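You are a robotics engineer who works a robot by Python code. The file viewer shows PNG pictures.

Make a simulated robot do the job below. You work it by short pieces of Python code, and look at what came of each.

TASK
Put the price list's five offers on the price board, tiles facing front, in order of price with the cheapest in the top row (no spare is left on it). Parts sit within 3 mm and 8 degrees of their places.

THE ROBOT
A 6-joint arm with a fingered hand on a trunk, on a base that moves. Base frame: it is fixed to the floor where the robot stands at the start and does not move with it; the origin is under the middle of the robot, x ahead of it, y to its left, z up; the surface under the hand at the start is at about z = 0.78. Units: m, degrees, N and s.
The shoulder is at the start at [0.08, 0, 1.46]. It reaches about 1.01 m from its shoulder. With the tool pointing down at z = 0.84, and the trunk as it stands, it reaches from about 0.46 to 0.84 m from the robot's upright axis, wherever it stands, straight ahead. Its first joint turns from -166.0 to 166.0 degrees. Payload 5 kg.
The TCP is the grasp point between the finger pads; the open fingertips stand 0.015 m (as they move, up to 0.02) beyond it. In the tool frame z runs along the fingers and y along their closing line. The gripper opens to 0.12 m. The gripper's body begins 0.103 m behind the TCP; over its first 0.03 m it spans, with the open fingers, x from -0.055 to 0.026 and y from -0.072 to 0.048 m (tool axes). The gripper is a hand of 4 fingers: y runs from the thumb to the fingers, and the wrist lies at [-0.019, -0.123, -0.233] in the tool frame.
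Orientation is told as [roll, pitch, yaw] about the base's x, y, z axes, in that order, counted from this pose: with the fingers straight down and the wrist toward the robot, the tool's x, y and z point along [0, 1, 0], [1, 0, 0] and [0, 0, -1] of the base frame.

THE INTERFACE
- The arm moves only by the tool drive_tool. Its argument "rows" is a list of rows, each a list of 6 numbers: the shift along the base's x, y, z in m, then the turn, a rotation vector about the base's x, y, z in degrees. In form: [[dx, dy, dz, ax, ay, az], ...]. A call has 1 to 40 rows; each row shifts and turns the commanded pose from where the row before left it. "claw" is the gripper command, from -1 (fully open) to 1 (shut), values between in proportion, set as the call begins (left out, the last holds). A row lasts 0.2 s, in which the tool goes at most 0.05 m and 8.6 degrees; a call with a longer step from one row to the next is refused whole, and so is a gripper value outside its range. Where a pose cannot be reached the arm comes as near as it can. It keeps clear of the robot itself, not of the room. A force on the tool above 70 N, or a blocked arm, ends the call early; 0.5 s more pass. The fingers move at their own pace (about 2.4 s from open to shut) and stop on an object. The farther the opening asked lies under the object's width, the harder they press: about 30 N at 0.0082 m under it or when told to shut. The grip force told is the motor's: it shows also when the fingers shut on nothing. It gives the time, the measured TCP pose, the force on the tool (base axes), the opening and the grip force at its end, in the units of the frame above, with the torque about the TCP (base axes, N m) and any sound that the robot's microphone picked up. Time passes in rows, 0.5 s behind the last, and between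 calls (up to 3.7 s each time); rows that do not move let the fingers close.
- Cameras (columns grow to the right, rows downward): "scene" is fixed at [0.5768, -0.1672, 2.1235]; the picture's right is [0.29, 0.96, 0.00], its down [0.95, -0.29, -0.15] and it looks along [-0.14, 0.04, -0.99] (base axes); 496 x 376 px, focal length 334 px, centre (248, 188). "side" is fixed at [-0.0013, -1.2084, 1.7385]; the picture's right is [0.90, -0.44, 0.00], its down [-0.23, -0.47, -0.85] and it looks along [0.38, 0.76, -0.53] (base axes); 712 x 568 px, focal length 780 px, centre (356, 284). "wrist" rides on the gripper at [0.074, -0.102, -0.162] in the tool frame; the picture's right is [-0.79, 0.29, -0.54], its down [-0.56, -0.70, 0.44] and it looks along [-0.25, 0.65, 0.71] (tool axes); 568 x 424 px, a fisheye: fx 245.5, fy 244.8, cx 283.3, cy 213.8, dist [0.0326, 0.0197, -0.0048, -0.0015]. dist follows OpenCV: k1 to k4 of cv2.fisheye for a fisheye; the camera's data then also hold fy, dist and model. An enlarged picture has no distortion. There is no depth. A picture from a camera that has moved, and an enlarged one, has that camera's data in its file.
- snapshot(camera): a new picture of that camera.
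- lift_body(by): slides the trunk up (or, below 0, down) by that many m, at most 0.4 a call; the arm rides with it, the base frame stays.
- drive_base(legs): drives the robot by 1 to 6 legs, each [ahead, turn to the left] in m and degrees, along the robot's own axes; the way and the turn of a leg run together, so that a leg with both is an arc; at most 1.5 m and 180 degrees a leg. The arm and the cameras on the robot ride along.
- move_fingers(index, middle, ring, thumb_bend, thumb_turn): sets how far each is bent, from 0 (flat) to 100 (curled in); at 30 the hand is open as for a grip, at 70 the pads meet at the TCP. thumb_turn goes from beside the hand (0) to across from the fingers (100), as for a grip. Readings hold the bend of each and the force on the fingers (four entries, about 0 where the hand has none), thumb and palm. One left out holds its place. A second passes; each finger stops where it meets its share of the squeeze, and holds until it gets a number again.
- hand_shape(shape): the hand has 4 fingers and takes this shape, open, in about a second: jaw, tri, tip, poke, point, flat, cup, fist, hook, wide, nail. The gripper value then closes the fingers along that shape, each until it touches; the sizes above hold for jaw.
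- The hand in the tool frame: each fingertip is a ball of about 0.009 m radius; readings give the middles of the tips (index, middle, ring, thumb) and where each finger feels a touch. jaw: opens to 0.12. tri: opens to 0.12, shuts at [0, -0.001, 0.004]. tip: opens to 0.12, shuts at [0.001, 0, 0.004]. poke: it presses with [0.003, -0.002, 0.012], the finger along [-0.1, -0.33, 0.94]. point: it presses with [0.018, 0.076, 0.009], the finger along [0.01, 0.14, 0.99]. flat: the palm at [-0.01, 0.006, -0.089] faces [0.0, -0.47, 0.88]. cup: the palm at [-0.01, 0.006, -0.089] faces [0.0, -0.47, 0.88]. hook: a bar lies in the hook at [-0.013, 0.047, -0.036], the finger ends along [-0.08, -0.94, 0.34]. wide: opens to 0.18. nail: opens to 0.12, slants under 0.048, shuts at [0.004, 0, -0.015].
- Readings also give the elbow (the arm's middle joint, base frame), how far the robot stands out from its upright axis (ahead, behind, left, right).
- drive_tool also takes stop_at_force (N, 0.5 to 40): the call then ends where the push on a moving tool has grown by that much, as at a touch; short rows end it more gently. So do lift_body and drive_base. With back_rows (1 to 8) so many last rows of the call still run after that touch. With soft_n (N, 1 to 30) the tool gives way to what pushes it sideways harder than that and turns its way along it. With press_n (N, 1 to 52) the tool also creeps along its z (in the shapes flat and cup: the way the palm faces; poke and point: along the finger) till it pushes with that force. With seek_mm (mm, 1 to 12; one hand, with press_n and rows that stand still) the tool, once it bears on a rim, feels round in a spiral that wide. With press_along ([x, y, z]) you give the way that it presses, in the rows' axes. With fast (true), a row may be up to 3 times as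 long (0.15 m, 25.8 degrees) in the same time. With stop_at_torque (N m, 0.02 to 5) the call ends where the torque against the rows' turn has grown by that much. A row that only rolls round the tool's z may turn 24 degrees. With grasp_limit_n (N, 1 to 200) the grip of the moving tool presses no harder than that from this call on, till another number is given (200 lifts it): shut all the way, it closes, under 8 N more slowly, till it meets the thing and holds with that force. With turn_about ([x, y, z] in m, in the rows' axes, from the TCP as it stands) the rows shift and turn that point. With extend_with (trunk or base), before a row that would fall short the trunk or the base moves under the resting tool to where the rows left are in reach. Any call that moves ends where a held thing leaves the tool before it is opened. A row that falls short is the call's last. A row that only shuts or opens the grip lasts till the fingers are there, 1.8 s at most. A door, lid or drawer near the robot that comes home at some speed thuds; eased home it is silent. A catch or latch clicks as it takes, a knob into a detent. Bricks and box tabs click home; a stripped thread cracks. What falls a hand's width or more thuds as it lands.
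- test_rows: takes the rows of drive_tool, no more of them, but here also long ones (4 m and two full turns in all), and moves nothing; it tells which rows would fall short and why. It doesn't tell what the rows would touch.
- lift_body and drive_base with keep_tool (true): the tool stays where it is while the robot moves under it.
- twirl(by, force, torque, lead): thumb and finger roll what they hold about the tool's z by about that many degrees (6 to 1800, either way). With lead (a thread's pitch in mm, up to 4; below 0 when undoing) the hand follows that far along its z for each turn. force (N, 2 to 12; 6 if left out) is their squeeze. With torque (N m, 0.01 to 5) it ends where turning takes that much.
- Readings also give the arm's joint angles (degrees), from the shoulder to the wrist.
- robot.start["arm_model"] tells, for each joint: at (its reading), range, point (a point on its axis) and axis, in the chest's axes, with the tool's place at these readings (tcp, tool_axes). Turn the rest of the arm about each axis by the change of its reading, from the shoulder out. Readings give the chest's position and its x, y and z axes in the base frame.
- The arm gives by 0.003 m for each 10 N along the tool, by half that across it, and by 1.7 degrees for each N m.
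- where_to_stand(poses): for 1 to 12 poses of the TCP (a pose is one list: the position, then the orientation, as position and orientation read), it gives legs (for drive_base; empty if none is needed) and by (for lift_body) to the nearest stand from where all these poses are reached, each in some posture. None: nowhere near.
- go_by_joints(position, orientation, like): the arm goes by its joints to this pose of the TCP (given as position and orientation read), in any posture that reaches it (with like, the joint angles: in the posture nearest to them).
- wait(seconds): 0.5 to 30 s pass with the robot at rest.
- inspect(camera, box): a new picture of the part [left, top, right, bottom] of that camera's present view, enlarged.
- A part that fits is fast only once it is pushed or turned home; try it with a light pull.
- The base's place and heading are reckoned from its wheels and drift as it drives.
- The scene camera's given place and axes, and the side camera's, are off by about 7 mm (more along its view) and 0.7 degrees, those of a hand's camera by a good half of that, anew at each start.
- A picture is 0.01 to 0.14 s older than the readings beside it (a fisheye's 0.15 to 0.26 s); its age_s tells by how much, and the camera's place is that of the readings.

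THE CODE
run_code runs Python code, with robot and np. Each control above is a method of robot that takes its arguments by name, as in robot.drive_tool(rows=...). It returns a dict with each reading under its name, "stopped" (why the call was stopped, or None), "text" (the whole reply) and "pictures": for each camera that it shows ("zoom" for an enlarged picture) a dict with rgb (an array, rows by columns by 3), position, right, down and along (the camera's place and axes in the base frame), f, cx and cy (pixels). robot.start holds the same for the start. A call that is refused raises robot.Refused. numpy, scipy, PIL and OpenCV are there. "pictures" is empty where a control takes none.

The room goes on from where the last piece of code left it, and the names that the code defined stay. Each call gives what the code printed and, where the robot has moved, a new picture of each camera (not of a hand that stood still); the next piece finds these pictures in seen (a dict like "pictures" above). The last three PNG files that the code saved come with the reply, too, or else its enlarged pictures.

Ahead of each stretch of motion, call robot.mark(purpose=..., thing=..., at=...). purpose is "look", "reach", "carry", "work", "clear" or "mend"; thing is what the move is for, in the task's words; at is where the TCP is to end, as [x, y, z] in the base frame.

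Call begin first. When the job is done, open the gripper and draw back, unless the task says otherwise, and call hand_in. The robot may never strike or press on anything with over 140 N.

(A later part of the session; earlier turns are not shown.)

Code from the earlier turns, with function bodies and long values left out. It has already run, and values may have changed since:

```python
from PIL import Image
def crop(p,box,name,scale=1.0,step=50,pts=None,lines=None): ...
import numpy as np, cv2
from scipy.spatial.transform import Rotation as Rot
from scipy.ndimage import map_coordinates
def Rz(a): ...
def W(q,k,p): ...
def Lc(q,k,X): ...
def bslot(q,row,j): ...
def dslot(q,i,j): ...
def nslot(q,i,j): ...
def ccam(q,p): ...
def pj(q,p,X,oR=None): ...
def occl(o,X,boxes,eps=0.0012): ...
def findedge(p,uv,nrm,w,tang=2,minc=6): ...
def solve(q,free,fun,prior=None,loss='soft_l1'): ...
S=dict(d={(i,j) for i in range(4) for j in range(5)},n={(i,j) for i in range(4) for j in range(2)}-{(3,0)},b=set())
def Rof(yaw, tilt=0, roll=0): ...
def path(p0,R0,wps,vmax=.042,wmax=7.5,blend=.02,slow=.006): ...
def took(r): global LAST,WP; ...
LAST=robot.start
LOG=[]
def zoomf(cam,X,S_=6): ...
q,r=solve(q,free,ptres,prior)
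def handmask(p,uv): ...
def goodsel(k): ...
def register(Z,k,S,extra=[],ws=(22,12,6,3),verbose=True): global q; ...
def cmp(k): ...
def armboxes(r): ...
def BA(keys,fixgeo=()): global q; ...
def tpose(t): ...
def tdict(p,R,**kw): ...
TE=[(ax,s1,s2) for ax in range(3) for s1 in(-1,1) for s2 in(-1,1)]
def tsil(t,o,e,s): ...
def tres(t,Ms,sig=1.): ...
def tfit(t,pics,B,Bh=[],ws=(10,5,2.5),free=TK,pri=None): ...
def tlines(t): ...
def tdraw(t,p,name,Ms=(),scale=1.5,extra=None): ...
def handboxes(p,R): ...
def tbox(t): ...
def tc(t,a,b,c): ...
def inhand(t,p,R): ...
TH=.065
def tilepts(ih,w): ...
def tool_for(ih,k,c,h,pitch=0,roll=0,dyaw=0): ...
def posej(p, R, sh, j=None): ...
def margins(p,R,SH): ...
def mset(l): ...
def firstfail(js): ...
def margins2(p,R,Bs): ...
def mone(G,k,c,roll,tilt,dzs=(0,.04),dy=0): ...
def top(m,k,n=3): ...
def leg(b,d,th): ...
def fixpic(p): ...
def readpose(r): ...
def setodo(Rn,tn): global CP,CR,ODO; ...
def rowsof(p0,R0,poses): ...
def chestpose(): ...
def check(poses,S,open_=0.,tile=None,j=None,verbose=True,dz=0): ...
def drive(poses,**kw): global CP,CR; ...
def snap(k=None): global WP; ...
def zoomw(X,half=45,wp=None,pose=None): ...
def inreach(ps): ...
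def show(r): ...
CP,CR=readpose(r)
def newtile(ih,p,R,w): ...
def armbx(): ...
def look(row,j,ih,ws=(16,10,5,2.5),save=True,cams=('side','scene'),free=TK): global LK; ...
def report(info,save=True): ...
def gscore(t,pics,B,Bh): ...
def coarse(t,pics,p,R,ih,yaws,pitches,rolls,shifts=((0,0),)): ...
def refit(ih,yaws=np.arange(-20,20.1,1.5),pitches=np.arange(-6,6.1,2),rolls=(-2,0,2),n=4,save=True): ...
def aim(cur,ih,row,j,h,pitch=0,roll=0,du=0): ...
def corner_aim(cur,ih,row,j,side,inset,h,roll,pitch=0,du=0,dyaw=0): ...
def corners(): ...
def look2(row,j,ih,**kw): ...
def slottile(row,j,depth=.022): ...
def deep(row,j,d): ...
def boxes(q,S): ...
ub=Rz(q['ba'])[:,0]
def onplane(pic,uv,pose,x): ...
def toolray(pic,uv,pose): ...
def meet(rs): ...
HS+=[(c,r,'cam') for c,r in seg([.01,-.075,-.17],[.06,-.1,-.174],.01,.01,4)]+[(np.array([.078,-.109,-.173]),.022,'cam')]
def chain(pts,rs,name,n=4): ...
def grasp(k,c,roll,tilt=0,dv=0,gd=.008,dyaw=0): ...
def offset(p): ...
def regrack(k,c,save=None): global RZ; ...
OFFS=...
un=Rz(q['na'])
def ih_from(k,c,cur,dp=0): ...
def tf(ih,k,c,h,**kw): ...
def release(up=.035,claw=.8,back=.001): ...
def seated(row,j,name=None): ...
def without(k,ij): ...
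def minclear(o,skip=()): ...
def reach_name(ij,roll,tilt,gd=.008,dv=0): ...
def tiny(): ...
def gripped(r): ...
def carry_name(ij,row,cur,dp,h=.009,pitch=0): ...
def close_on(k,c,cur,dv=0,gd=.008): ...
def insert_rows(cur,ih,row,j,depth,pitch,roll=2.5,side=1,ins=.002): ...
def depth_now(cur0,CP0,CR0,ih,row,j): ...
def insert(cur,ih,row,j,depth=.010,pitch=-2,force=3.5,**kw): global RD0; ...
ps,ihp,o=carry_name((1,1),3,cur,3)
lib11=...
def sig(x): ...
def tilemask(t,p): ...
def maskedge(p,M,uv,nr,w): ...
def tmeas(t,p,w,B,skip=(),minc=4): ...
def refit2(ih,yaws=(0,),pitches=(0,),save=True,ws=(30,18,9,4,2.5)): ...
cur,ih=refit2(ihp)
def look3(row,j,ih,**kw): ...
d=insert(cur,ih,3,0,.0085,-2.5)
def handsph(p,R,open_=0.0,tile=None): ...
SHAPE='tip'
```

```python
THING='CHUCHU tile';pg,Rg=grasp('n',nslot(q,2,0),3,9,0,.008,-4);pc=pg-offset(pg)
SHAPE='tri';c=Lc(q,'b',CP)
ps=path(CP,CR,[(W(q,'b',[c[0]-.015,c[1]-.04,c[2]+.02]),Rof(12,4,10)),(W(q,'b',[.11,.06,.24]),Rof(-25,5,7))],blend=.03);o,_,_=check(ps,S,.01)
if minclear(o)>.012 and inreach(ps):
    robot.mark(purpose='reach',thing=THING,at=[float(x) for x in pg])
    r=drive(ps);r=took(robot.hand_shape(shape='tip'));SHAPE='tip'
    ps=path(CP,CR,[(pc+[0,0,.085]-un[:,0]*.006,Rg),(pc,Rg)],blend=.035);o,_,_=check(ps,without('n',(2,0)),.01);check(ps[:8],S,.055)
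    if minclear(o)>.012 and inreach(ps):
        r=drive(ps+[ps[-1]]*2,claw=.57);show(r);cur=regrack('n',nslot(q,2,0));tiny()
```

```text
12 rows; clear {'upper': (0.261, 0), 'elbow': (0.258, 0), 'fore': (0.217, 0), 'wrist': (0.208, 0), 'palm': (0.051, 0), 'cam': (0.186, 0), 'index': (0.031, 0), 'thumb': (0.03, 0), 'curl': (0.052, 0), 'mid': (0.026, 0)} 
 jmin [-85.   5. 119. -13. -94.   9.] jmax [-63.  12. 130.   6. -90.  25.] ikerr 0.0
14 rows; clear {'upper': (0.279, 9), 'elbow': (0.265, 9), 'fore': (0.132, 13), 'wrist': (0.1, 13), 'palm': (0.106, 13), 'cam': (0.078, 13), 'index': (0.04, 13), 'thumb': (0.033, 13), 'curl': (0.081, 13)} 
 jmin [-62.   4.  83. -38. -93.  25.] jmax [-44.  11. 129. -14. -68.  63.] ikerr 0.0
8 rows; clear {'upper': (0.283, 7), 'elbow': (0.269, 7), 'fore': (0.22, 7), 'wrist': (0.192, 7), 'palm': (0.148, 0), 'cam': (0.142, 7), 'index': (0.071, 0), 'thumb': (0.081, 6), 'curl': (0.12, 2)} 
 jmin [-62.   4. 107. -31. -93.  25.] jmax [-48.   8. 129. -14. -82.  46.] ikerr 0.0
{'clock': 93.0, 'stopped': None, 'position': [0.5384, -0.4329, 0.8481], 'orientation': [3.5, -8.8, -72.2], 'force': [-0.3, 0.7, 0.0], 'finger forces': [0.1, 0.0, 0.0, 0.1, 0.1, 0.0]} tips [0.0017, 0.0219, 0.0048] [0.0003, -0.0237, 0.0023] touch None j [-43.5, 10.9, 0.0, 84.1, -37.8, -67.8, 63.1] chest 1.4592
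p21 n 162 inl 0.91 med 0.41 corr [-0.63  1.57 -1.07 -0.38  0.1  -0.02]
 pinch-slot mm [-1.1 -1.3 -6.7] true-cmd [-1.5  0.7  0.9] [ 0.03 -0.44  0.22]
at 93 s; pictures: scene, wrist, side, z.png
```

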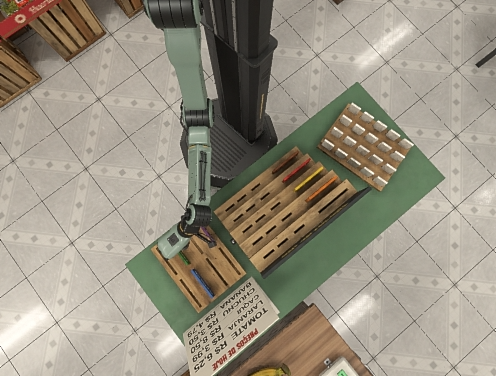

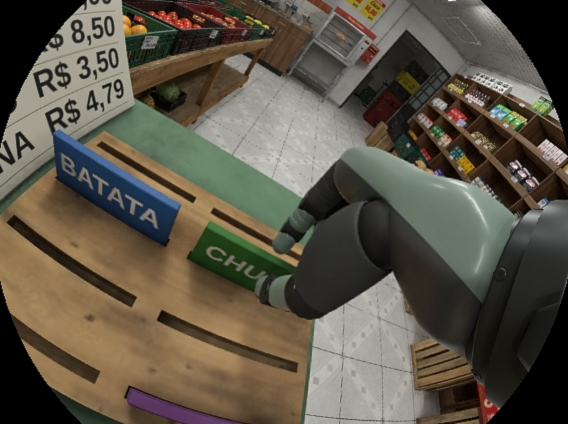

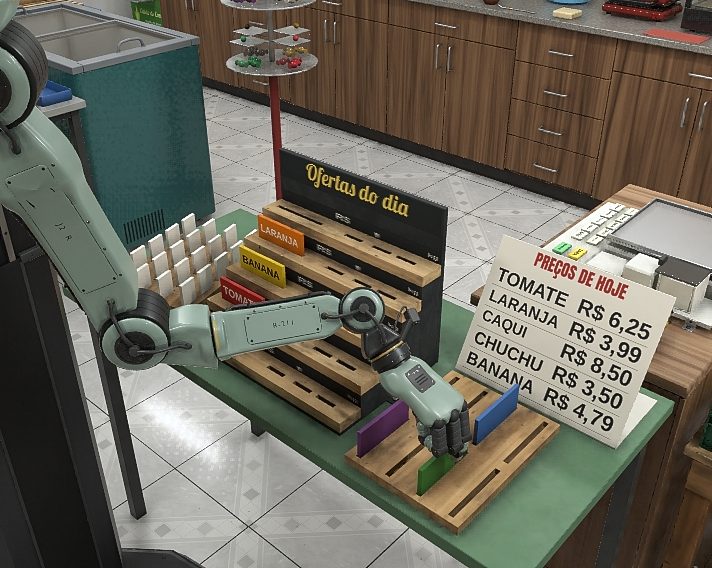

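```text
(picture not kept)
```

```python
cur=close_on('n',nslot(q,2,0),cur,0,.008)
ihp=ih_from('n',nslot(q,2,0),cur,-2);S['n'].discard((2,0));c=bslot(q,4,0)[0]
def corner_pose(ih,row,j,side,inset,h,roll,pitch=0,du=0):
    w=q['nw'] if j==0 else q['dw'];c=bslot(q,row,j)[0]
    Rt=Rz(q['ba'])@Rot.from_euler('xy',[-side*roll,pitch],degrees=True).as_matrix()
    top=W(q,'b',c+[du,side*(w/2-inset),h])-Rt@np.array([0,side*w/2,-TH]);R=Rt@ih[1].T;p=top-R@ih[0];return p-offset(p),R
end=corner_pose(ihp,4,0,1,.004,.007,6,-7)
wp=[(CP+[0,0,.10],CR),tf(ihp,'b',[.13,-.05,.1],.10,dyaw=-55),tf(ihp,'b',[.2,.17,.2],.065,dyaw=-8,pitch=-5),(end[0]+[0,0,.045]-ub*.012,end[1]),end]
ps=path(CP,CR,wp,blend=.025);o,J,e=check(ps[2:],S,0,tilepts(ihp,.13))
if gripped(LAST) and minclear(o)>.005 and inreach(ps):
    robot.mark(purpose='carry',thing=THING,at=[float(x) for x in ps[-1][0]-[0,0,.02]])
    r=drive(ps+[ps[-1]]*2);show(r)
    cur,ih=look3(4,0,ihp,yaws=(-10,0,10),pitches=(0,));OFFS.append((CP.copy(),cur[0]-CP))
```

```text
{'clock': 94.5, 'stopped': None, 'position': [0.5383, -0.4341, 0.8485], 'orientation': [3.4, -8.8, -72.3], 'force': [-0.1, -1.0, -0.4], 'finger forces': [12.9, 0.1, 0.1, 0.0, 13.4, 0.0]} tips [0.0027, 0.0089, 0.0052] [0.0005, -0.0128, 0.0029] touch [[0.0025, 0.0026, 0.0039], None, None, [0.0006, -0.0047, 0.0041]] j [-43.3, 11.1, 0.0, 83.7, -37.8, -67.4, 63.1] chest 1.4592
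22 rows; clear {'upper': (0.244, 17), 'elbow': (0.237, 18), 'fore': (0.161, 0), 'wrist': (0.129, 0), 'palm': (0.056, 21), 'cam': (0.103, 0), 'index': (0.009, 21), 'thumb': (0.038, 21), 'curl': (0.012, 21), 'tile': (0.005, 21)} 
 jmin [-95.  12.  90. -37. -96.   4.] jmax [-44.  19. 129.   1. -74.  59.] ikerr 0.0
at 94 s; pictures: scene, wrist, side
```

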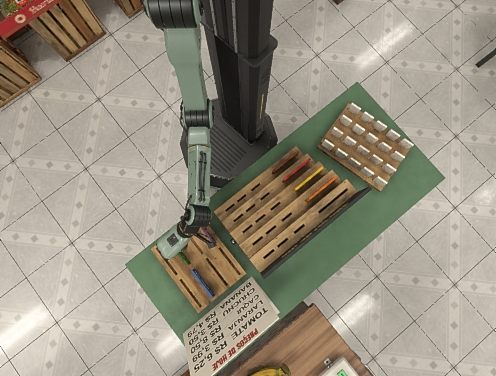

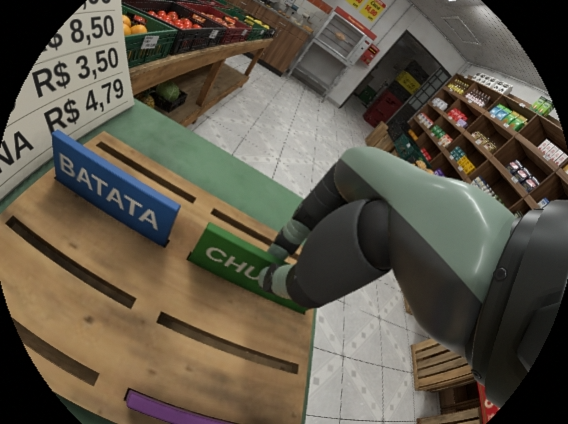

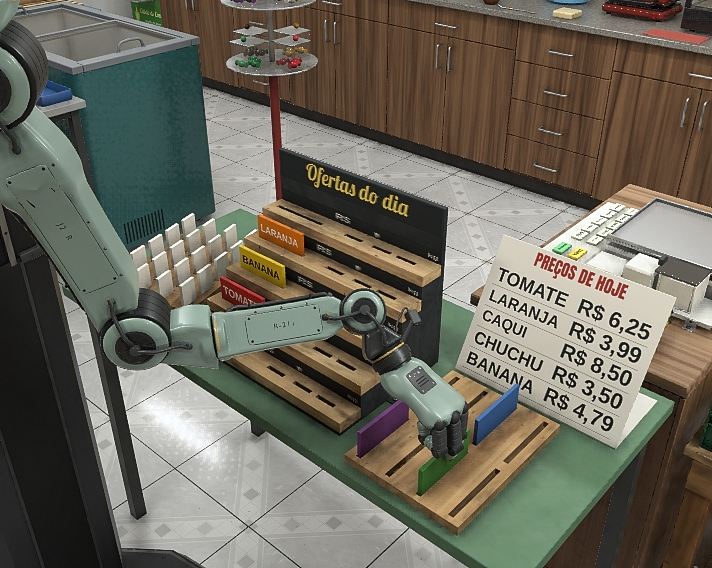

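```python
if inreach(ps):
    robot.mark(purpose='carry',thing=THING,at=[float(x) for x in ps[-1][0]-[0,0,.02]])
    r=drive(ps+[ps[-1]]*2);show(r)
    cur,ih=look3(4,0,ihp,yaws=(-10,0,10),pitches=(0,));OFFS.append((CP.copy(),cur[0]-CP))
```

```text
{'clock': 100.2, 'stopped': None, 'position': [0.5327, 0.149, 1.0845], 'orientation': [-2.0, -14.3, 18.5], 'force': [-0.8, 0.0, -0.4], 'finger forces': [14.8, 0.1, 0.1, 0.1, 14.9, 0.0]} tips [0.0028, 0.0077, 0.0053] [0.0002, -0.012, 0.003] touch [[0.0032, 0.0031, 0.0037], None, None, [0.0012, -0.0058, 0.004]] j [-95.0, 16.1, 0.0, 116.3, -14.7, -82.9, 11.4] chest 1.4592
p22 n 177 inl 0.99 med 0.13 corr [-0.04  0.62  1.04  0.06 -0.06 -0.04]
 fit {'n': 196, 'inl': 0.96, 'med': 0.23, 'sd': array([0.06, 0.05, 0.05, 0.05, 0.04, 0.05])} per cam [77, 119]
 bottom-slot mm [-1.8 -7.  14.8] rpy [-5.95 -6.58  1.57] | in hand [ 1.9 -0.1 -4.6] [-2.8  7.5  4.9] | true-cmd [ 0.6 -0.9  1.3]
  corner 1 [-2.8 -7.4  8.1]  corner -1 [-0.8 -6.7 21.5]
at 100 s; pictures: scene, wrist, side, look.png
```

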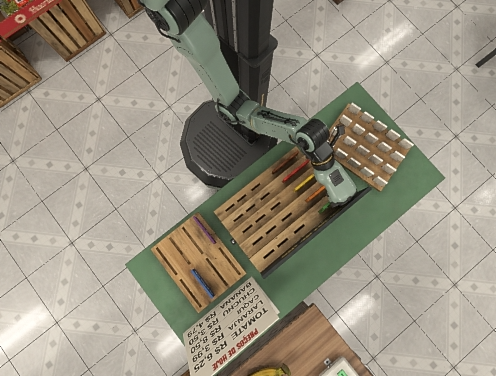

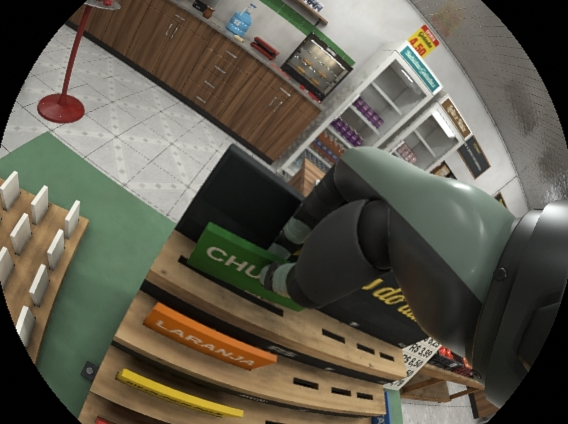

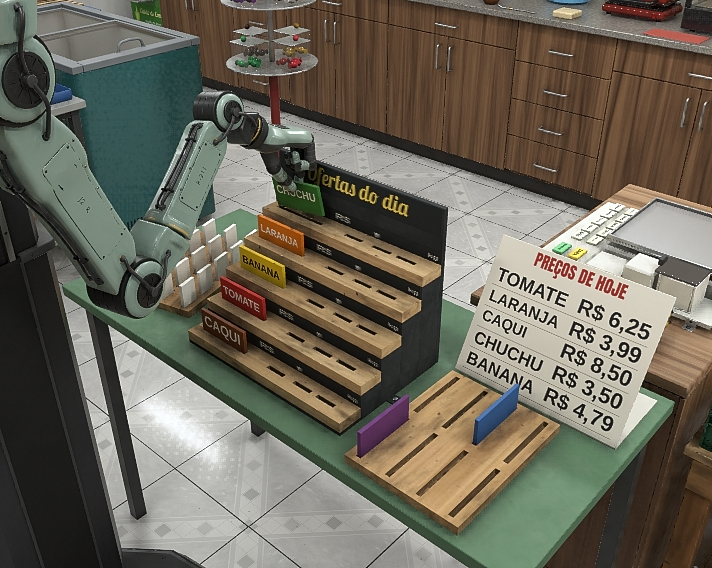

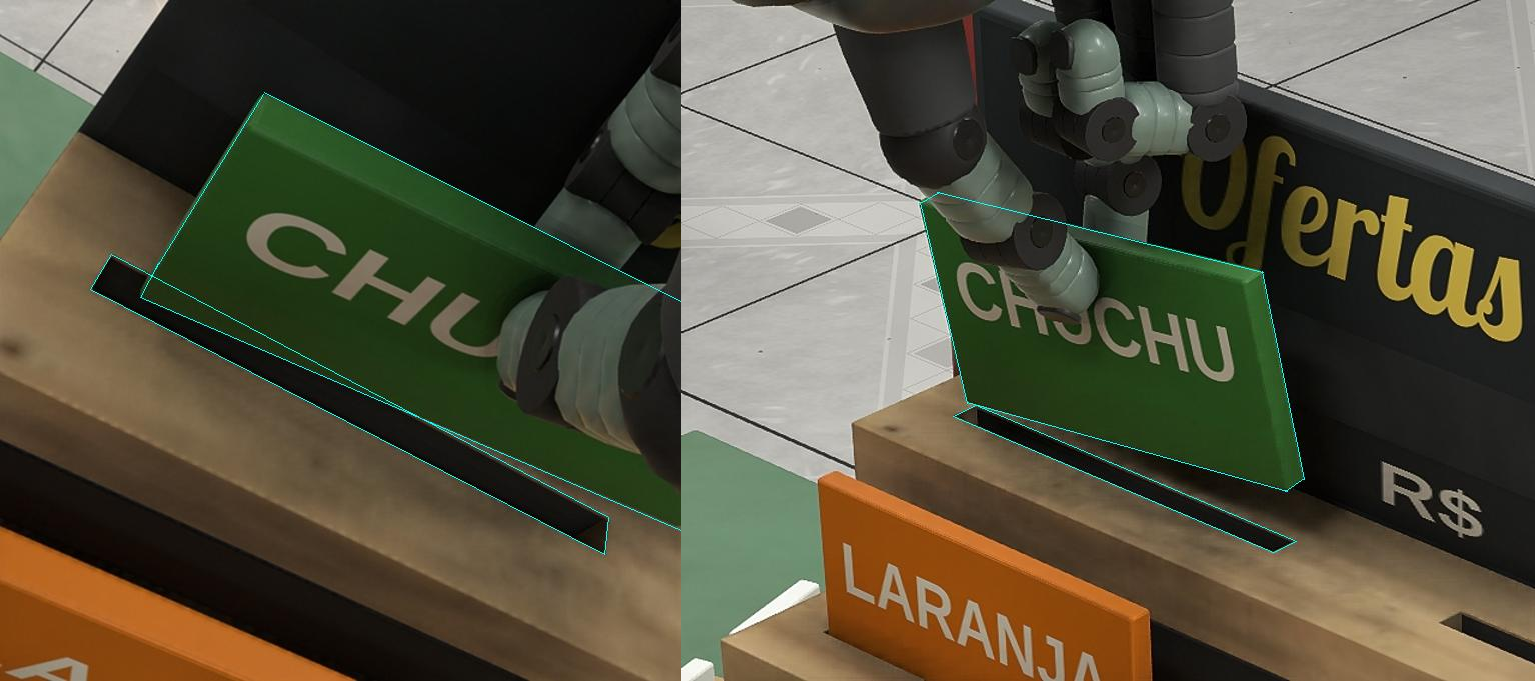

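```python
def crow(cur,ih,row,j,L,side=1): return [corner_aim(cur,ih,row,j,side,i,h,ro,pi,du=min(h,0)*np.tan(np.radians(pi))*.5) for i,h,ro,pi in L]
ps=crow(cur,ih,4,0,[(.005,.004,6,-6),(.004,.001,6,-6),(.003,-.0035,6,-6)])
fin=crow(cur,ih,4,0,[(0,-.008,0,-6)]);print([{k:v[0] for k,v in check(fin,S,o,verbose=False)[0].items() if k in('index','curl')} for o in(0,.004)])
r=drive(ps+[ps[-1]]*1,stop_at_force=2.5);show(r)
snap();z=zoomw(tbox(LK['t'])[0]+Rz(q['ba'])[:,1]*.04,40);z2=zoomf('side',CP-[0,0,.02])
Image.fromarray(np.hstack([z['rgb'],z2['rgb']]).astype(np.uint8)).save('a.png')
```

```text
[{'index': 0.005, 'curl': 0.009}, {'index': 0.003, 'curl': 0.004}]
{'clock': 101.3, 'stopped': None, 'position': [0.532, 0.1531, 1.0733], 'orientation': [-2.2, -13.6, 17.0], 'force': [-0.8, 1.0, 0.2], 'finger forces': [14.2, 0.1, 0.1, 0.1, 14.4, 0.0]} tips [0.0023, 0.0092, 0.0053] [0.0013, -0.0117, 0.0028] touch [[0.0024, 0.0028, 0.0043], None, None, [0.0008, -0.0055, 0.0045]] j [-96.0, 16.2, 0.0, 114.2, -16.6, -82.1, 13.7] chest 1.4592
at 101 s; pictures: scene, wrist, side, a.png
```

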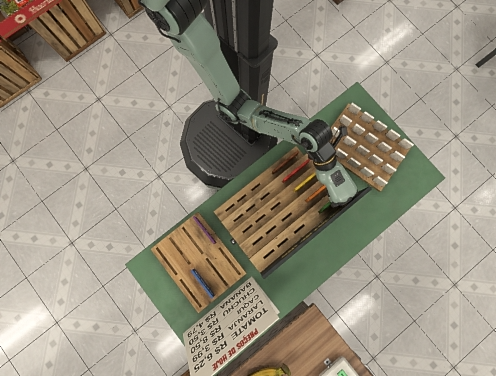

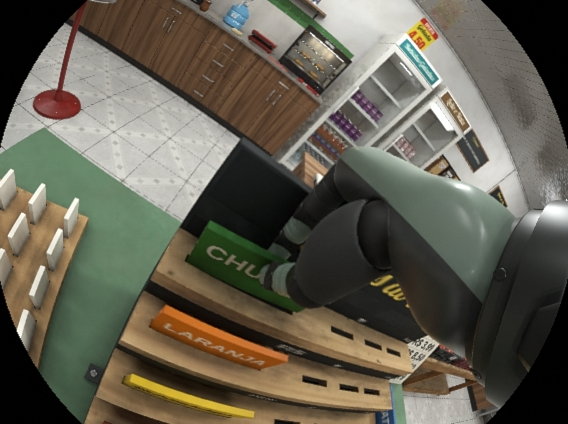

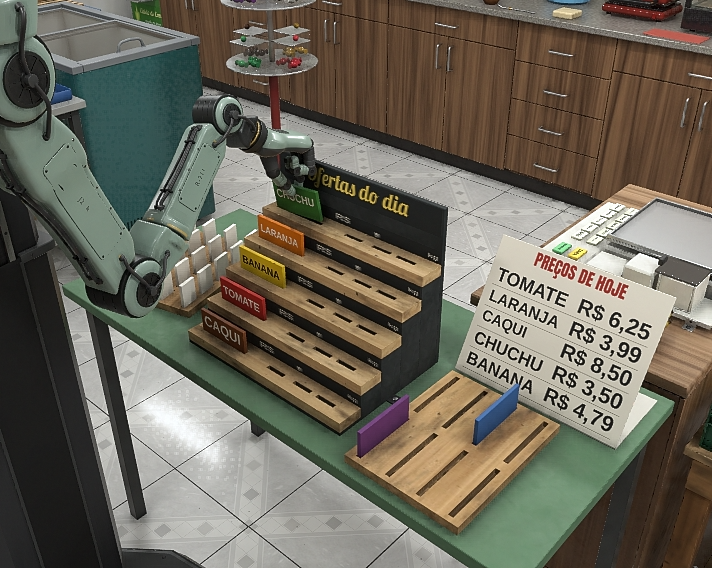

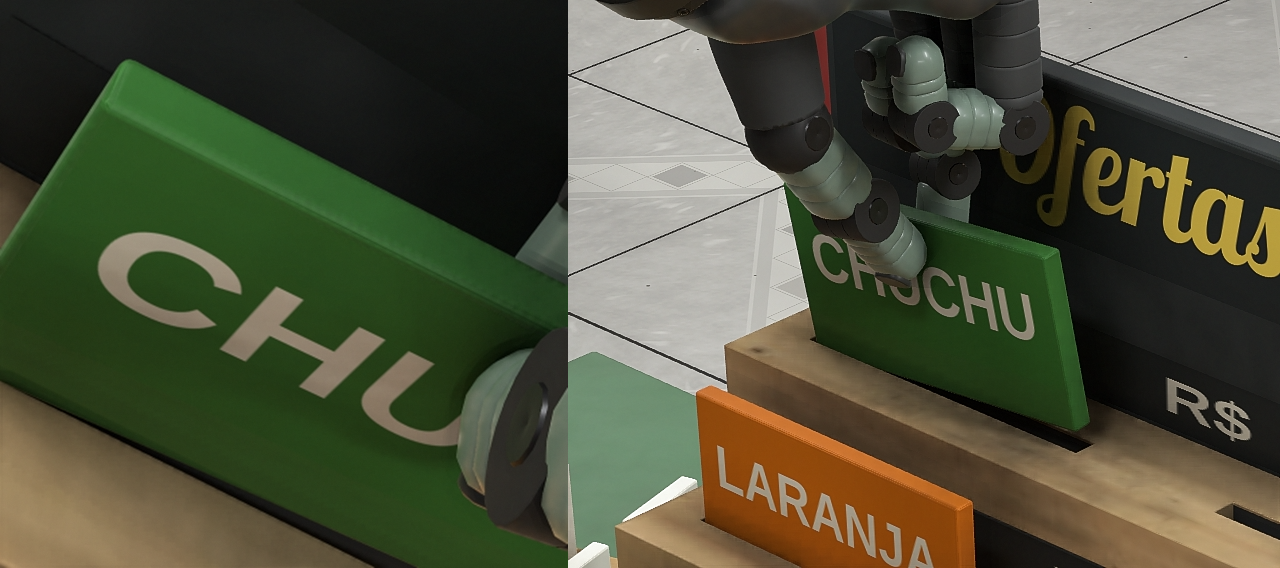

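```python
cur0,ih0,CP0=cur,ih,LOG[-2][0]
cur,ih=look3(4,0,ih0)
```

```text
p23 n 164 inl 0.97 med 0.25 corr [ 1.    0.32  1.37  0.1   0.02 -0.04]
 fit {'n': 168, 'inl': 0.84, 'med': 0.36, 'sd': array([0.07, 0.06, 0.06, 0.06, 0.08, 0.05])} per cam [62, 106]
 bottom-slot mm [-1.1 -2.3  3. ] rpy [-5.26 -4.79 -0.66] | in hand [ 2.1 -0.2 -4.9] [-2.3  8.5  4.1] | true-cmd [ 1.8 -1.2  1. ]
  corner 1 [ 0.2 -2.6 -2.9]  corner -1 [-2.3 -2.   8.9]
at 101 s; pictures: look.png
```

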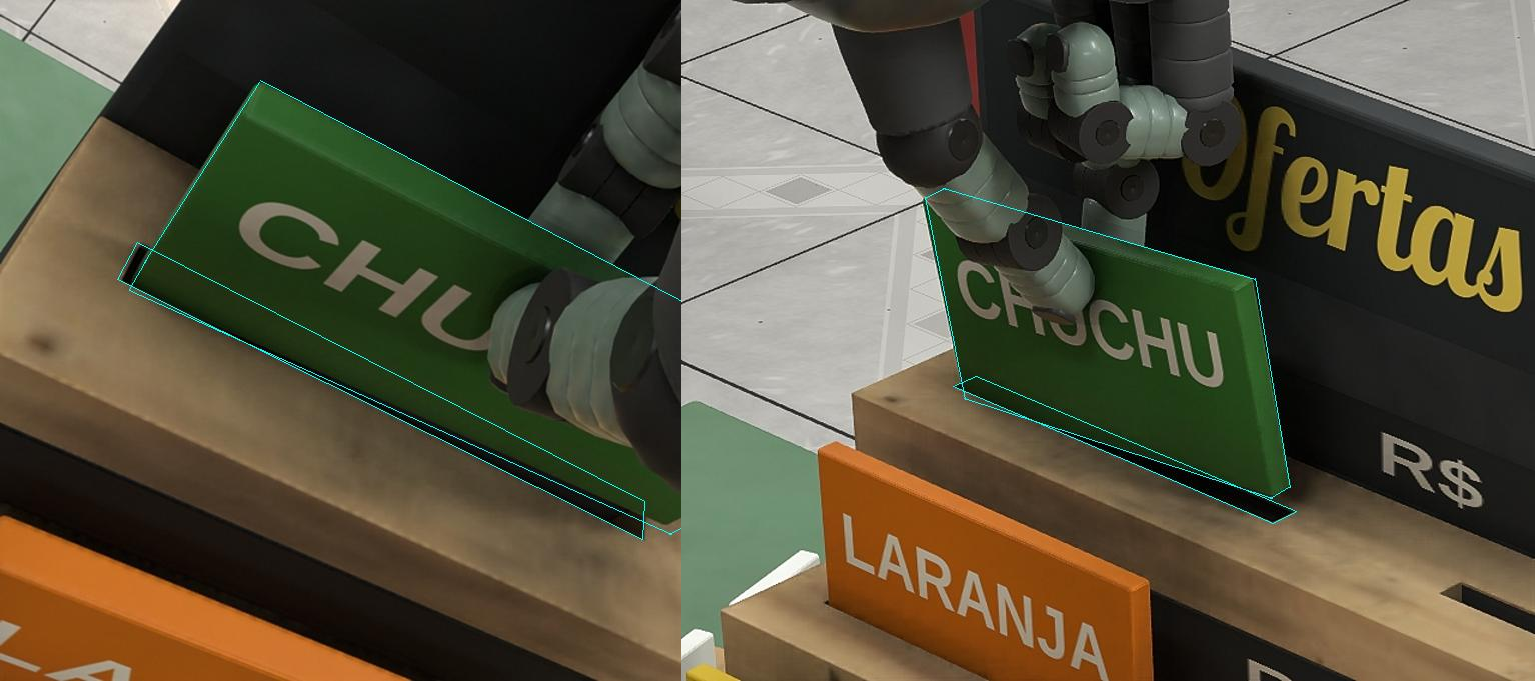

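```python
RD0=readpose(LAST)[0]
ps=crow(cur,ih,4,0,[(i,h,ro,-5.5) for i,h,ro in((.0005,-.004,4.2),(0,-.0045,2.6),(-.0002,-.005,1.2),(0,-.006,0),(0,-.009,0))])
print([{k:v[0] for k,v in check(ps[-1:],S,o,verbose=False)[0].items() if k in('index','curl')} for o in(0,.004)])
r=drive(ps,stop_at_force=3);show(r);d=depth_now(cur,0,0,ih,4,0);print(d)
z=zoomf('side',CP-[0,0,.02]);crop(z,(0,0,712,568),'a.png',1.,0)
```

```text
[{'index': 0.006, 'curl': 0.009}, {'index': 0.004, 'curl': 0.004}]
{'clock': 102.7, 'stopped': None, 'position': [0.5329, 0.1501, 1.0606], 'orientation': [3.4, -13.9, 16.9], 'force': [0.1, 0.5, -0.2], 'finger forces': [14.1, 0.0, 0.0, 0.0, 14.3, 0.0]} tips [0.0023, 0.0092, 0.0053] [0.0013, -0.0117, 0.0028] touch [[0.0019, 0.0025, 0.0041], None, None, [0.0011, -0.005, 0.0048]] j [-92.9, 14.0, 0.0, 114.4, -10.1, -78.3, 14.4] chest 1.4592
[-0.4514  0.1178 -9.7096]
at 103 s; pictures: scene, wrist, side, a.png
```

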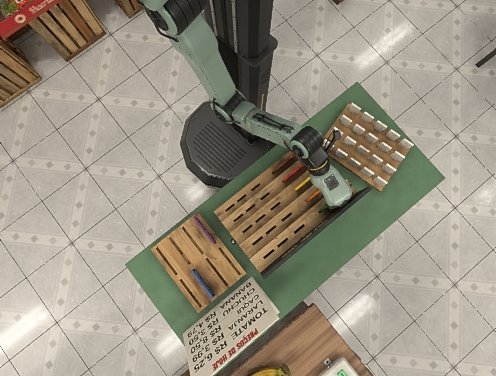

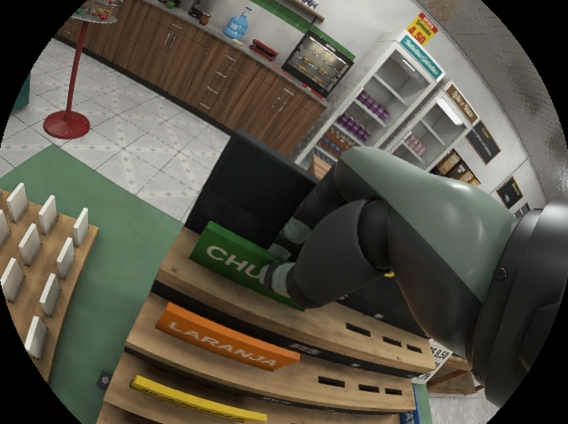

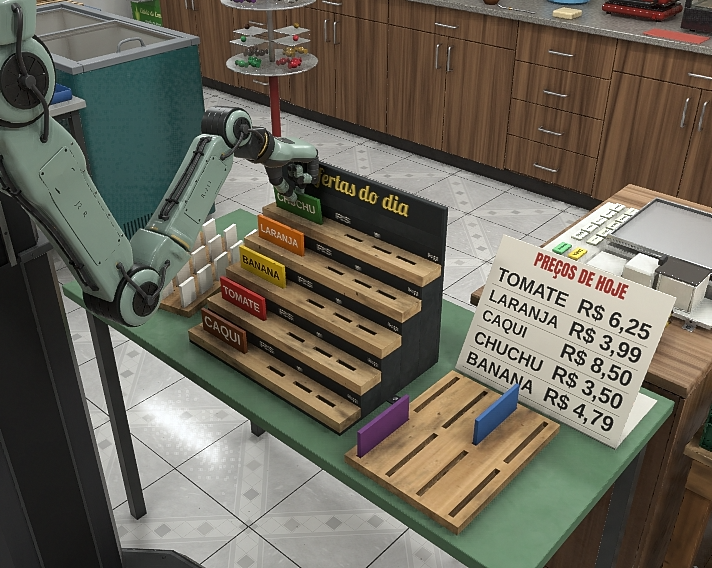

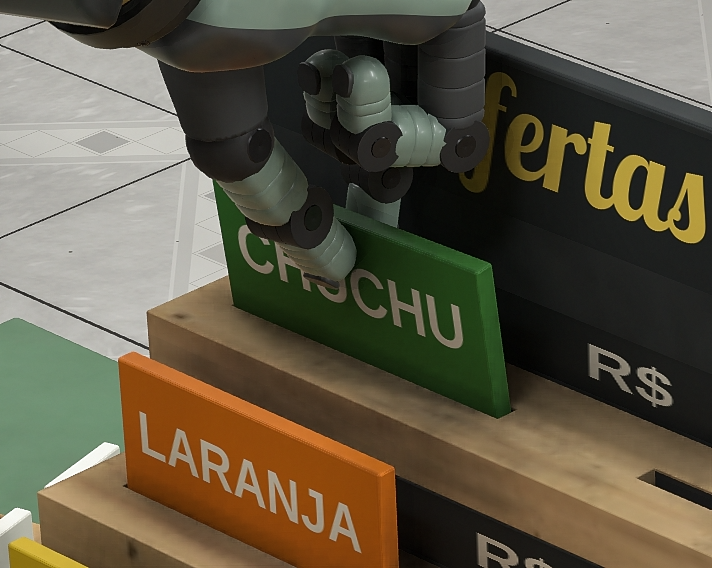

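```python
release(up=.04,claw=.8,back=.002);S['b'].add((4,0));seated(4,0,'a.png')
def settled(row,j,name=None):
    """pose of a placed tile from the side and scene views"""
    t0=slottile(row,j,.015);F=[zoomf(cn,tbox(t0)[0]+[0,0,.01]) for cn in('side','scene')];S_=dict(S);S_['b']=S['b']-{(row,j)};c=bslot(q,row,j)[0]
    def mk(x): 
        Rt=Rz(q['ba']+x['yw'+'a'])@Rot.from_euler('y',x['la'],degrees=True).as_matrix();d=dict(t0);d.update(tdict(W(q,'b',c+[x['u'],x['v'],x['z']])+Rt[:,2]*(TH-.0075),Rt));return d
    x=dict(u=0.,v=0.,z=-.0075,la=0.,ywa=0.);B=boxes(q,S_)+handboxes(CP,CR)+armbx()
    for w in(14,8,4,2.5):
        Ms=sum([tmeas(mk(x),p,w,B) for p in F],[])
        x,r=solve(x,list(x),lambda x:tres(mk(x),Ms,max(.5,w/6)),{'u':(0,.0003),'ywa':(0,.5),'v':(0,.002)},loss='cauchy')
    print(' tile',(row,j),'u,v %.1f %.1f depth %.1f lean %.1f yaw %.1f'%(x['u']*1e3,x['v']*1e3,7.5-x['z']*1e3,x['la'],x['ywa']),[sum(len(m['s']) for m in Ms if m['p'] is p) for p in F],np.median(np.abs(tres(mk(x),Ms))).round(2))
    if name: tdraw(mk(x),F[0],name,(),1.)
    return x
for r_ in range(5): settled(r_,0)
```

```text
{'clock': 104.9, 'stopped': None, 'position': [0.5317, 0.1503, 1.1004], 'orientation': [3.4, -13.9, 16.9], 'force': [-0.6, -0.1, 0.9], 'finger forces': [0.0, 0.1, 0.0, 0.1, 0.0, 0.1]} tips [0.0033, 0.0147, 0.0051] [-0.0005, -0.0158, 0.0041] touch None j [-93.0, 17.0, 0.0, 117.9, -10.1, -84.7, 13.4] chest 1.4592
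[]
 seated (4, 0) top above step mm 47.3 47 0.79
 tile (0, 0) u,v 0.0 0.1 depth 22.4 lean -0.7 yaw 0.6 [66, 33] 0.3
 tile (1, 0) u,v 0.4 0.6 depth 13.8 lean 0.1 yaw -0.2 [87, 32] 0.21
 tile (2, 0) u,v 0.7 -0.4 depth 15.2 lean 0.1 yaw -0.1 [96, 48] 0.22
 tile (3, 0) u,v 0.2 0.3 depth 15.9 lean 0.3 yaw -0.3 [81, 41] 0.43
 tile (4, 0) u,v 0.1 0.4 depth 14.6 lean -5.0 yaw -0.2 [65, 33] 0.11
at 105 s; pictures: scene, wrist, side, a.png
```

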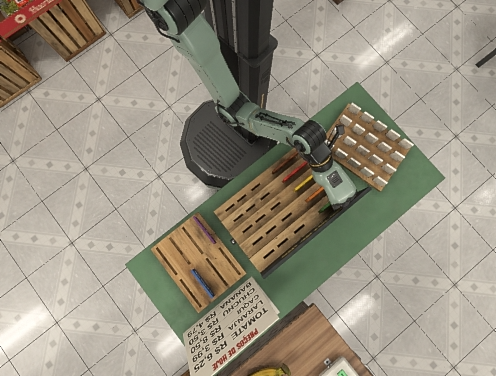

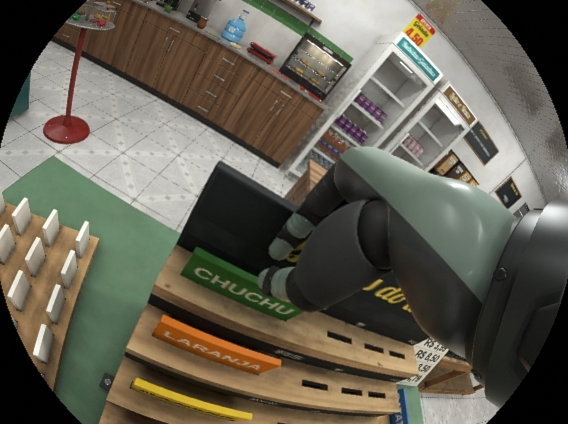

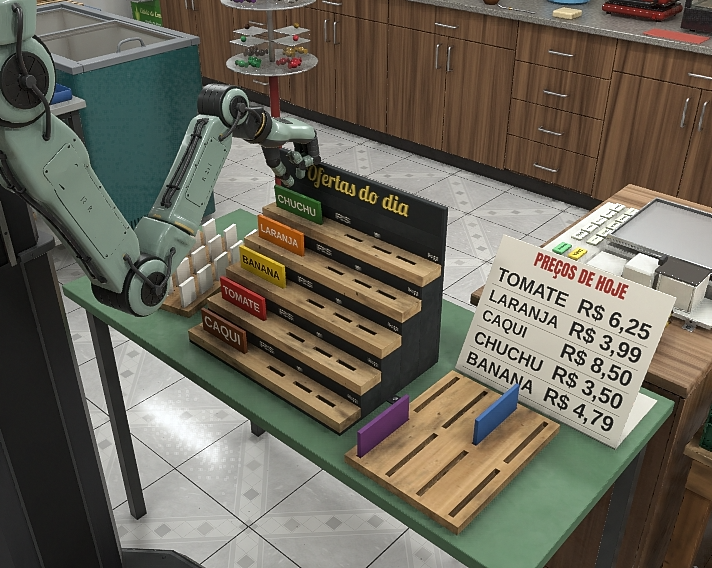

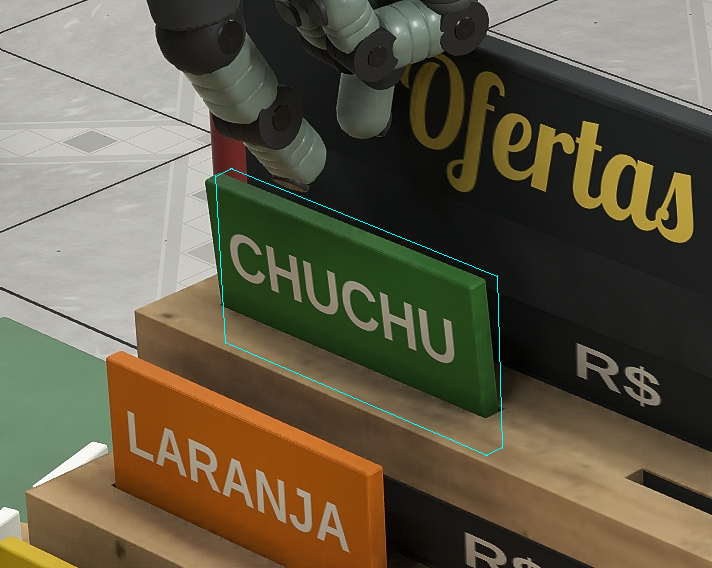

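```python
def thumb_at(row,j,u,z,R,v=0):
    ft=np.array(LAST['fingertips'][3]);p=W(q,'b',bslot(q,row,j)[0]+[u,v,.050+z])-R@ft;return p-offset(p),R
Rn=Rof(q['ba']-3,22,3)
wp=[thumb_at(4,0,-.0215,.012,Rn),thumb_at(4,0,-.0215,-.004,Rn)]
ps=path(CP,CR,wp,vmax=.012,wmax=4,blend=.004)+[thumb_at(4,0,u,-.004,Rn) for u in(-.018,-.0145,-.0145)]+[thumb_at(4,0,u,z,Rn) for u,z in((-.017,.002),(-.02,.016),(-.023,.034))]
o,J,e=check(ps,without('b',(4,0)),.005)
if minclear(o)>.002:
    robot.mark(purpose='mend',thing='CHUCHU tile',at=[float(x) for x in ps[-4][0]])
    r=drive(ps+[ps[-1]],stop_at_force=4);show(r);settled(4,0,'a.png')
```

```text
11 rows; clear {'upper': (0.251, 0), 'elbow': (0.245, 0), 'fore': (0.206, 6), 'wrist': (0.201, 6), 'palm': (0.044, 6), 'cam': (0.167, 6), 'index': (0.003, 6), 'thumb': (0.034, 4), 'curl': (0.005, 6)} 
 jmin [-94.   9. 116. -11. -82.  13.] jmax [-93.  16. 121. -11. -68.  14.] ikerr 0.0
STOPPED stopped in row 8: the force on the tool changed by as much as was asked; the commanded pose now lies on the row's line, as far along as the tool got
{'clock': 107.5, 'stopped': "stopped in row 8: the force on the tool changed by as much as was asked; the commanded pose now lies on the row's line, as far along as the tool got", 'position': [0.5344, 0.1505, 1.0658], 'orientation': [3.3, -21.7, 18.6], 'force': [-1.0, -0.7, 0.1], 'finger forces': [0.0, 1.5, 0.0, 0.0, 0.1, 0.0]} tips [0.0033, 0.0147, 0.0051] [-0.0005, -0.0158, 0.0041] touch [None, [-0.0127, 0.046, -0.0339], None, None] j [-93.2, 9.6, 0.0, 116.6, -10.9, -68.3, 13.9] chest 1.4592
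 tile (4, 0) u,v 0.0 0.5 depth 14.7 lean -4.6 yaw -0.2 [49, 29] 0.06
at 108 s; pictures: scene, wrist, side, a.png
```

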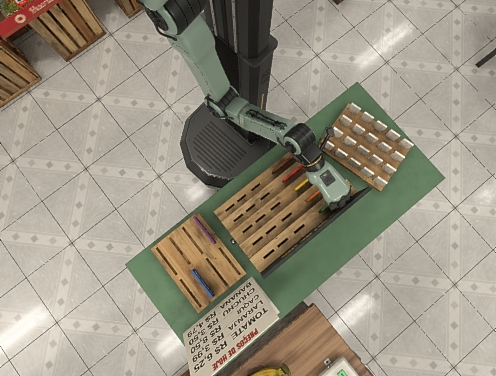

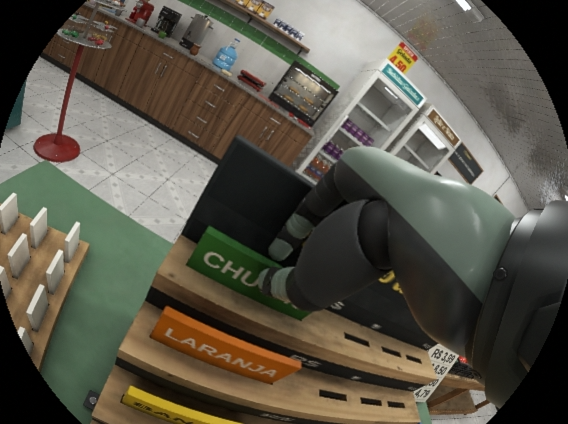

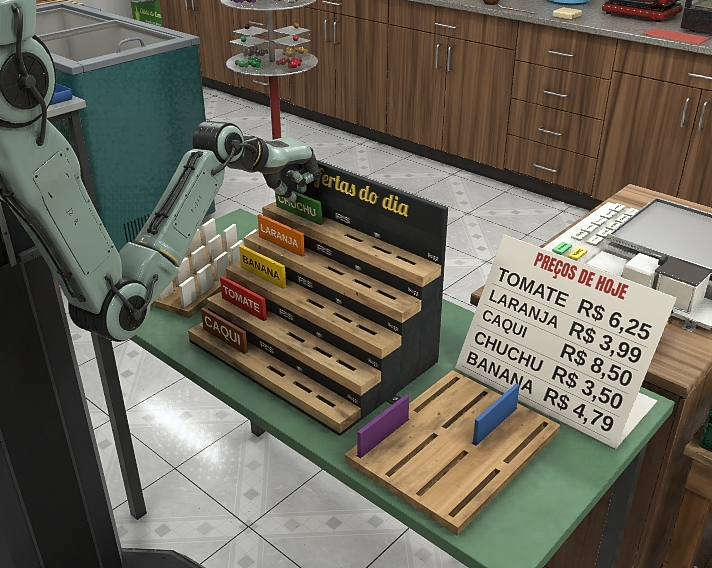

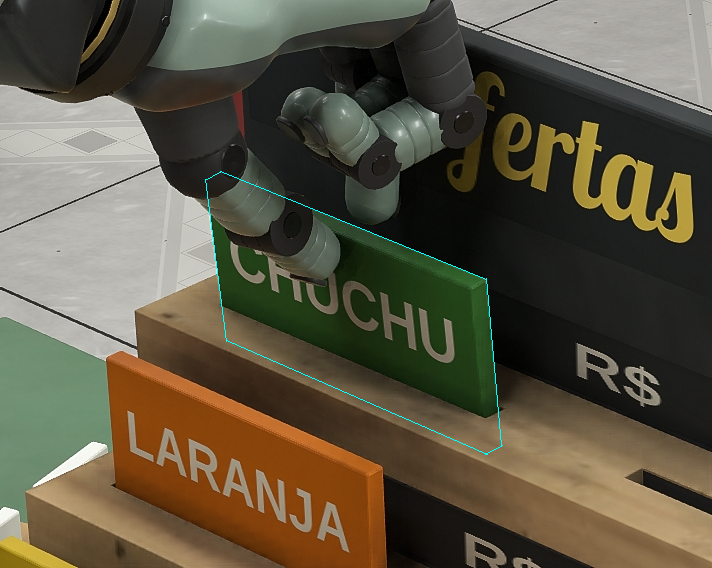

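```python
ft=np.array(LAST['fingertips'][3]);th=CP+CR@ft;kn=np.array([-.0127,.046,-.0339]);print(Lc(q,'b',th)-bslot(q,4,0)[0],Lc(q,'b',CP+CR@kn)-bslot(q,4,0)[0])
vb=Rz(q['ba'])[:,1]
def piv(a,du,dz):
    R=Rot.from_rotvec(-vb*np.radians(a)).as_matrix()@CR;return th+ub*du+[0,0,dz]-R@ft,R
ps=[piv(2.5,.001,0),piv(5,.0025,0),piv(6,.0037,0),piv(6,.0037,0),piv(6,.001,.006),piv(4,-.004,.02),piv(0,-.010,.04)]
print([round(float((p+R@kn-CP-CR@kn)@ub*1000),1) for p,R in ps])
r=drive(ps+[ps[-1]],stop_at_force=5);show(r);settled(4,0,'a.png')
```

```text
[-0.0187  0.      0.0462] [ 0.0242 -0.0166  0.1036]
[-1.5, -2.7, -2.5, -2.5, -5.2, -8.1, -10.0]
{'clock': 110.6, 'stopped': None, 'position': [0.5255, 0.1467, 1.1052], 'orientation': [3.0, -21.7, 18.5], 'force': [0.6, -0.9, -0.1], 'finger forces': [0.0, 0.1, 0.0, 0.0, 0.1, 0.0]} tips [0.0033, 0.0147, 0.0051] [-0.0005, -0.0158, 0.0041] touch None j [-93.6, 11.6, 0.0, 121.8, -11.0, -75.4, 12.8] chest 1.4592
 tile (4, 0) u,v 1.7 2.0 depth 16.9 lean 0.5 yaw -0.2 [76, 26] 0.45
at 111 s; pictures: scene, wrist, side, a.png
```

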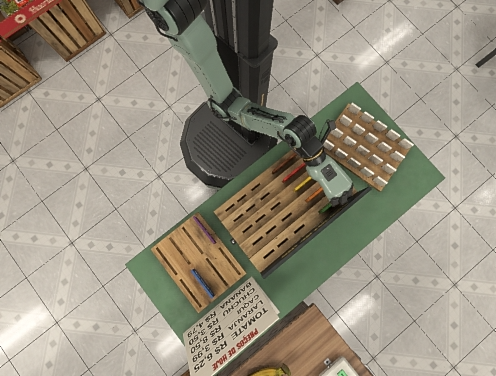

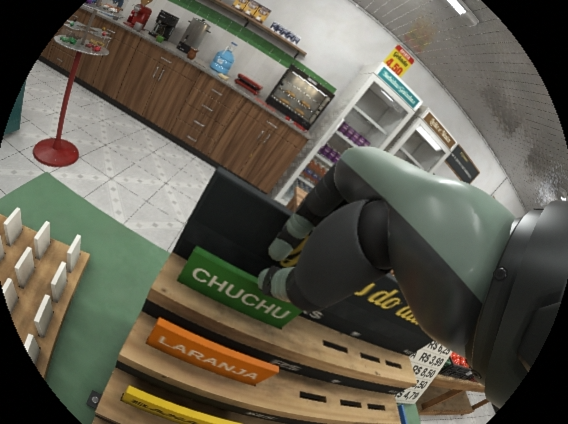

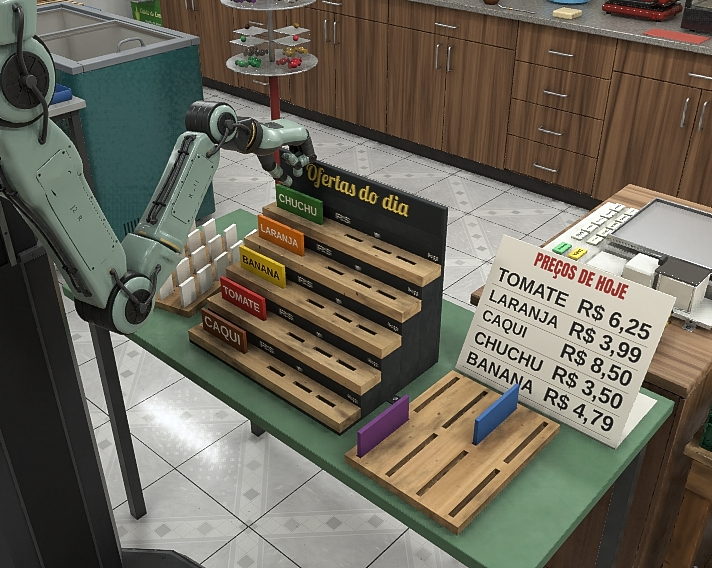

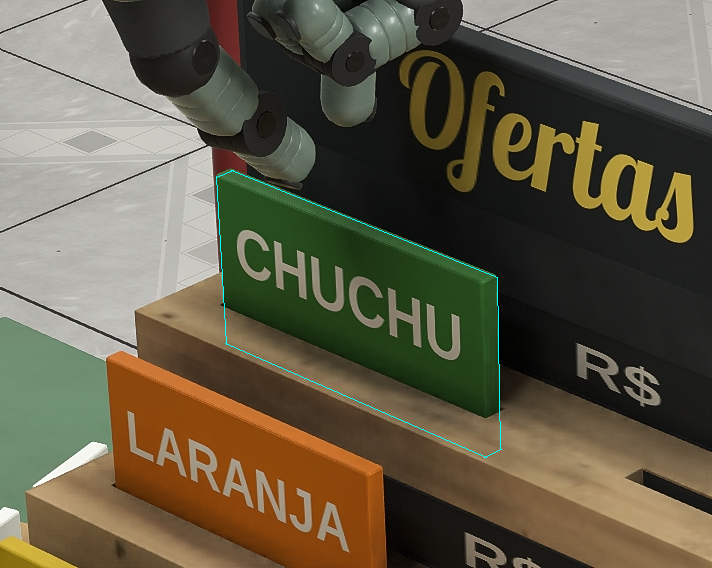

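```python
def mone(G,k,c,roll,tilt,dzs=(0,.03),dy=0):
    m=np.full(len(G),99.)
    for dz in dzs:
        p=W(q,k,np.array(c)+[0,0,q['th']-.004+dz]);R=Rof(q[k+'a']+dy,tilt,roll)
        m=np.minimum(m,margins2(p,R,G))
    return m
b0=np.array(LAST['robot x, y, heading'])
LG=np.array(np.meshgrid(np.arange(-.4,-.1,.01),np.arange(-40,60,5.),np.arange(0,91,10.),np.arange(-.06,.101,.02),indexing='ij')).reshape(4,-1).T
B2=leg(leg(np.tile(b0,(len(LG),1)),LG[:,0],LG[:,1]),0*LG[:,0],LG[:,2]);Gs=np.c_[B2[:,:2],1.4592+LG[:,3],B2[:,2]]
okk=np.hypot(Gs[:,0]-.127,Gs[:,1]-.475)>.41
def perroll(i,j,ro,tilt=2):
    return mone(Gs,'d',dslot(q,i,j),ro,tilt)
mb={ro:np.min([mone(Gs,'b',bslot(q,r,jj)[0],ro,4 if r<4 else 18) for r in(0,4) for jj in(1,3)]+[mone(Gs,'b',[.04,.4,.12],ro,3,dy=-20),mone(Gs,'b',[.03,.3,.08],ro,3)],0) for ro in(0,5,10)}
md={(i,j):np.max([np.minimum(perroll(i,j,ro),mb[ro]) for ro in(0,5,10)],0) for i in(0,3) for j in(0,2,4)}
m=np.min(list(md.values()),0);cost=np.abs(LG[:,0])*3+(LG[:,2]>0)*1.5+(np.abs(LG[:,3])>.001)*1.
for i in np.argsort(-np.where(okk,m-cost,-99))[:8]: print(LG[i].round(2),Gs[i].round(3),m[i].round(1),{a:round(float(b[i])) for a,b in md.items()},{a:round(float(b[i])) for a,b in mb.items()})
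```

```text
[-0.24 10.   80.    0.02] [-0.16   0.101  1.479 30.3  ] 6.2 {(0, 0): 6, (0, 2): 8, (0, 4): 7, (3, 0): 8, (3, 2): 8, (3, 4): 8} {0: 8, 5: 8, 10: 7}
[-0.24  5.   90.    0.02] [-0.151  0.107  1.479 35.3  ] 6.2 {(0, 0): 6, (0, 2): 8, (0, 4): 6, (3, 0): 8, (3, 2): 8, (3, 4): 8} {0: 7, 5: 8, 10: 6}
[-0.29  0.   50.    0.02] [-0.168  0.156  1.479 -9.7  ] 6.1 {(0, 0): 6, (0, 2): 8, (0, 4): 7, (3, 0): 8, (3, 2): 8, (3, 4): 8} {0: 7, 5: 7, 10: 8}
[-0.25  5.   80.    0.02] [-0.157  0.116  1.479 25.3  ] 5.9 {(0, 0): 6, (0, 2): 8, (0, 4): 8, (3, 0): 8, (3, 2): 8, (3, 4): 8} {0: 7, 5: 8, 10: 8}
[-0.3  5.  40.   0. ] [ -0.184   0.158   1.459 -14.7  ] 5.0 {(0, 0): 5, (0, 2): 10, (0, 4): 5, (3, 0): 11, (3, 2): 11, (3, 4): 10} {0: 11, 5: 11, 10: 5}
[-0.27  5.   60.    0.02] [-0.168  0.132  1.479  5.3  ] 5.9 {(0, 0): 6, (0, 2): 8, (0, 4): 7, (3, 0): 8, (3, 2): 8, (3, 4): 8} {0: 7, 5: 7, 10: 8}
[-0.22 10.   90.    0.02] [-0.148  0.085  1.479 40.3  ] 5.7 {(0, 0): 6, (0, 2): 10, (0, 4): 6, (3, 0): 10, (3, 2): 10, (3, 4): 10} {0: 7, 5: 9, 10: 10}
[-0.24 15.   80.    0.  ] [-0.168  0.095  1.459 35.3  ] 4.8 {(0, 0): 5, (0, 2): 10, (0, 4): 6, (3, 0): 11, (3, 2): 11, (3, 4): 11} {0: 11, 5: 11, 10: 6}
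at 111 s; pictures: none, as the robot has not moved
```

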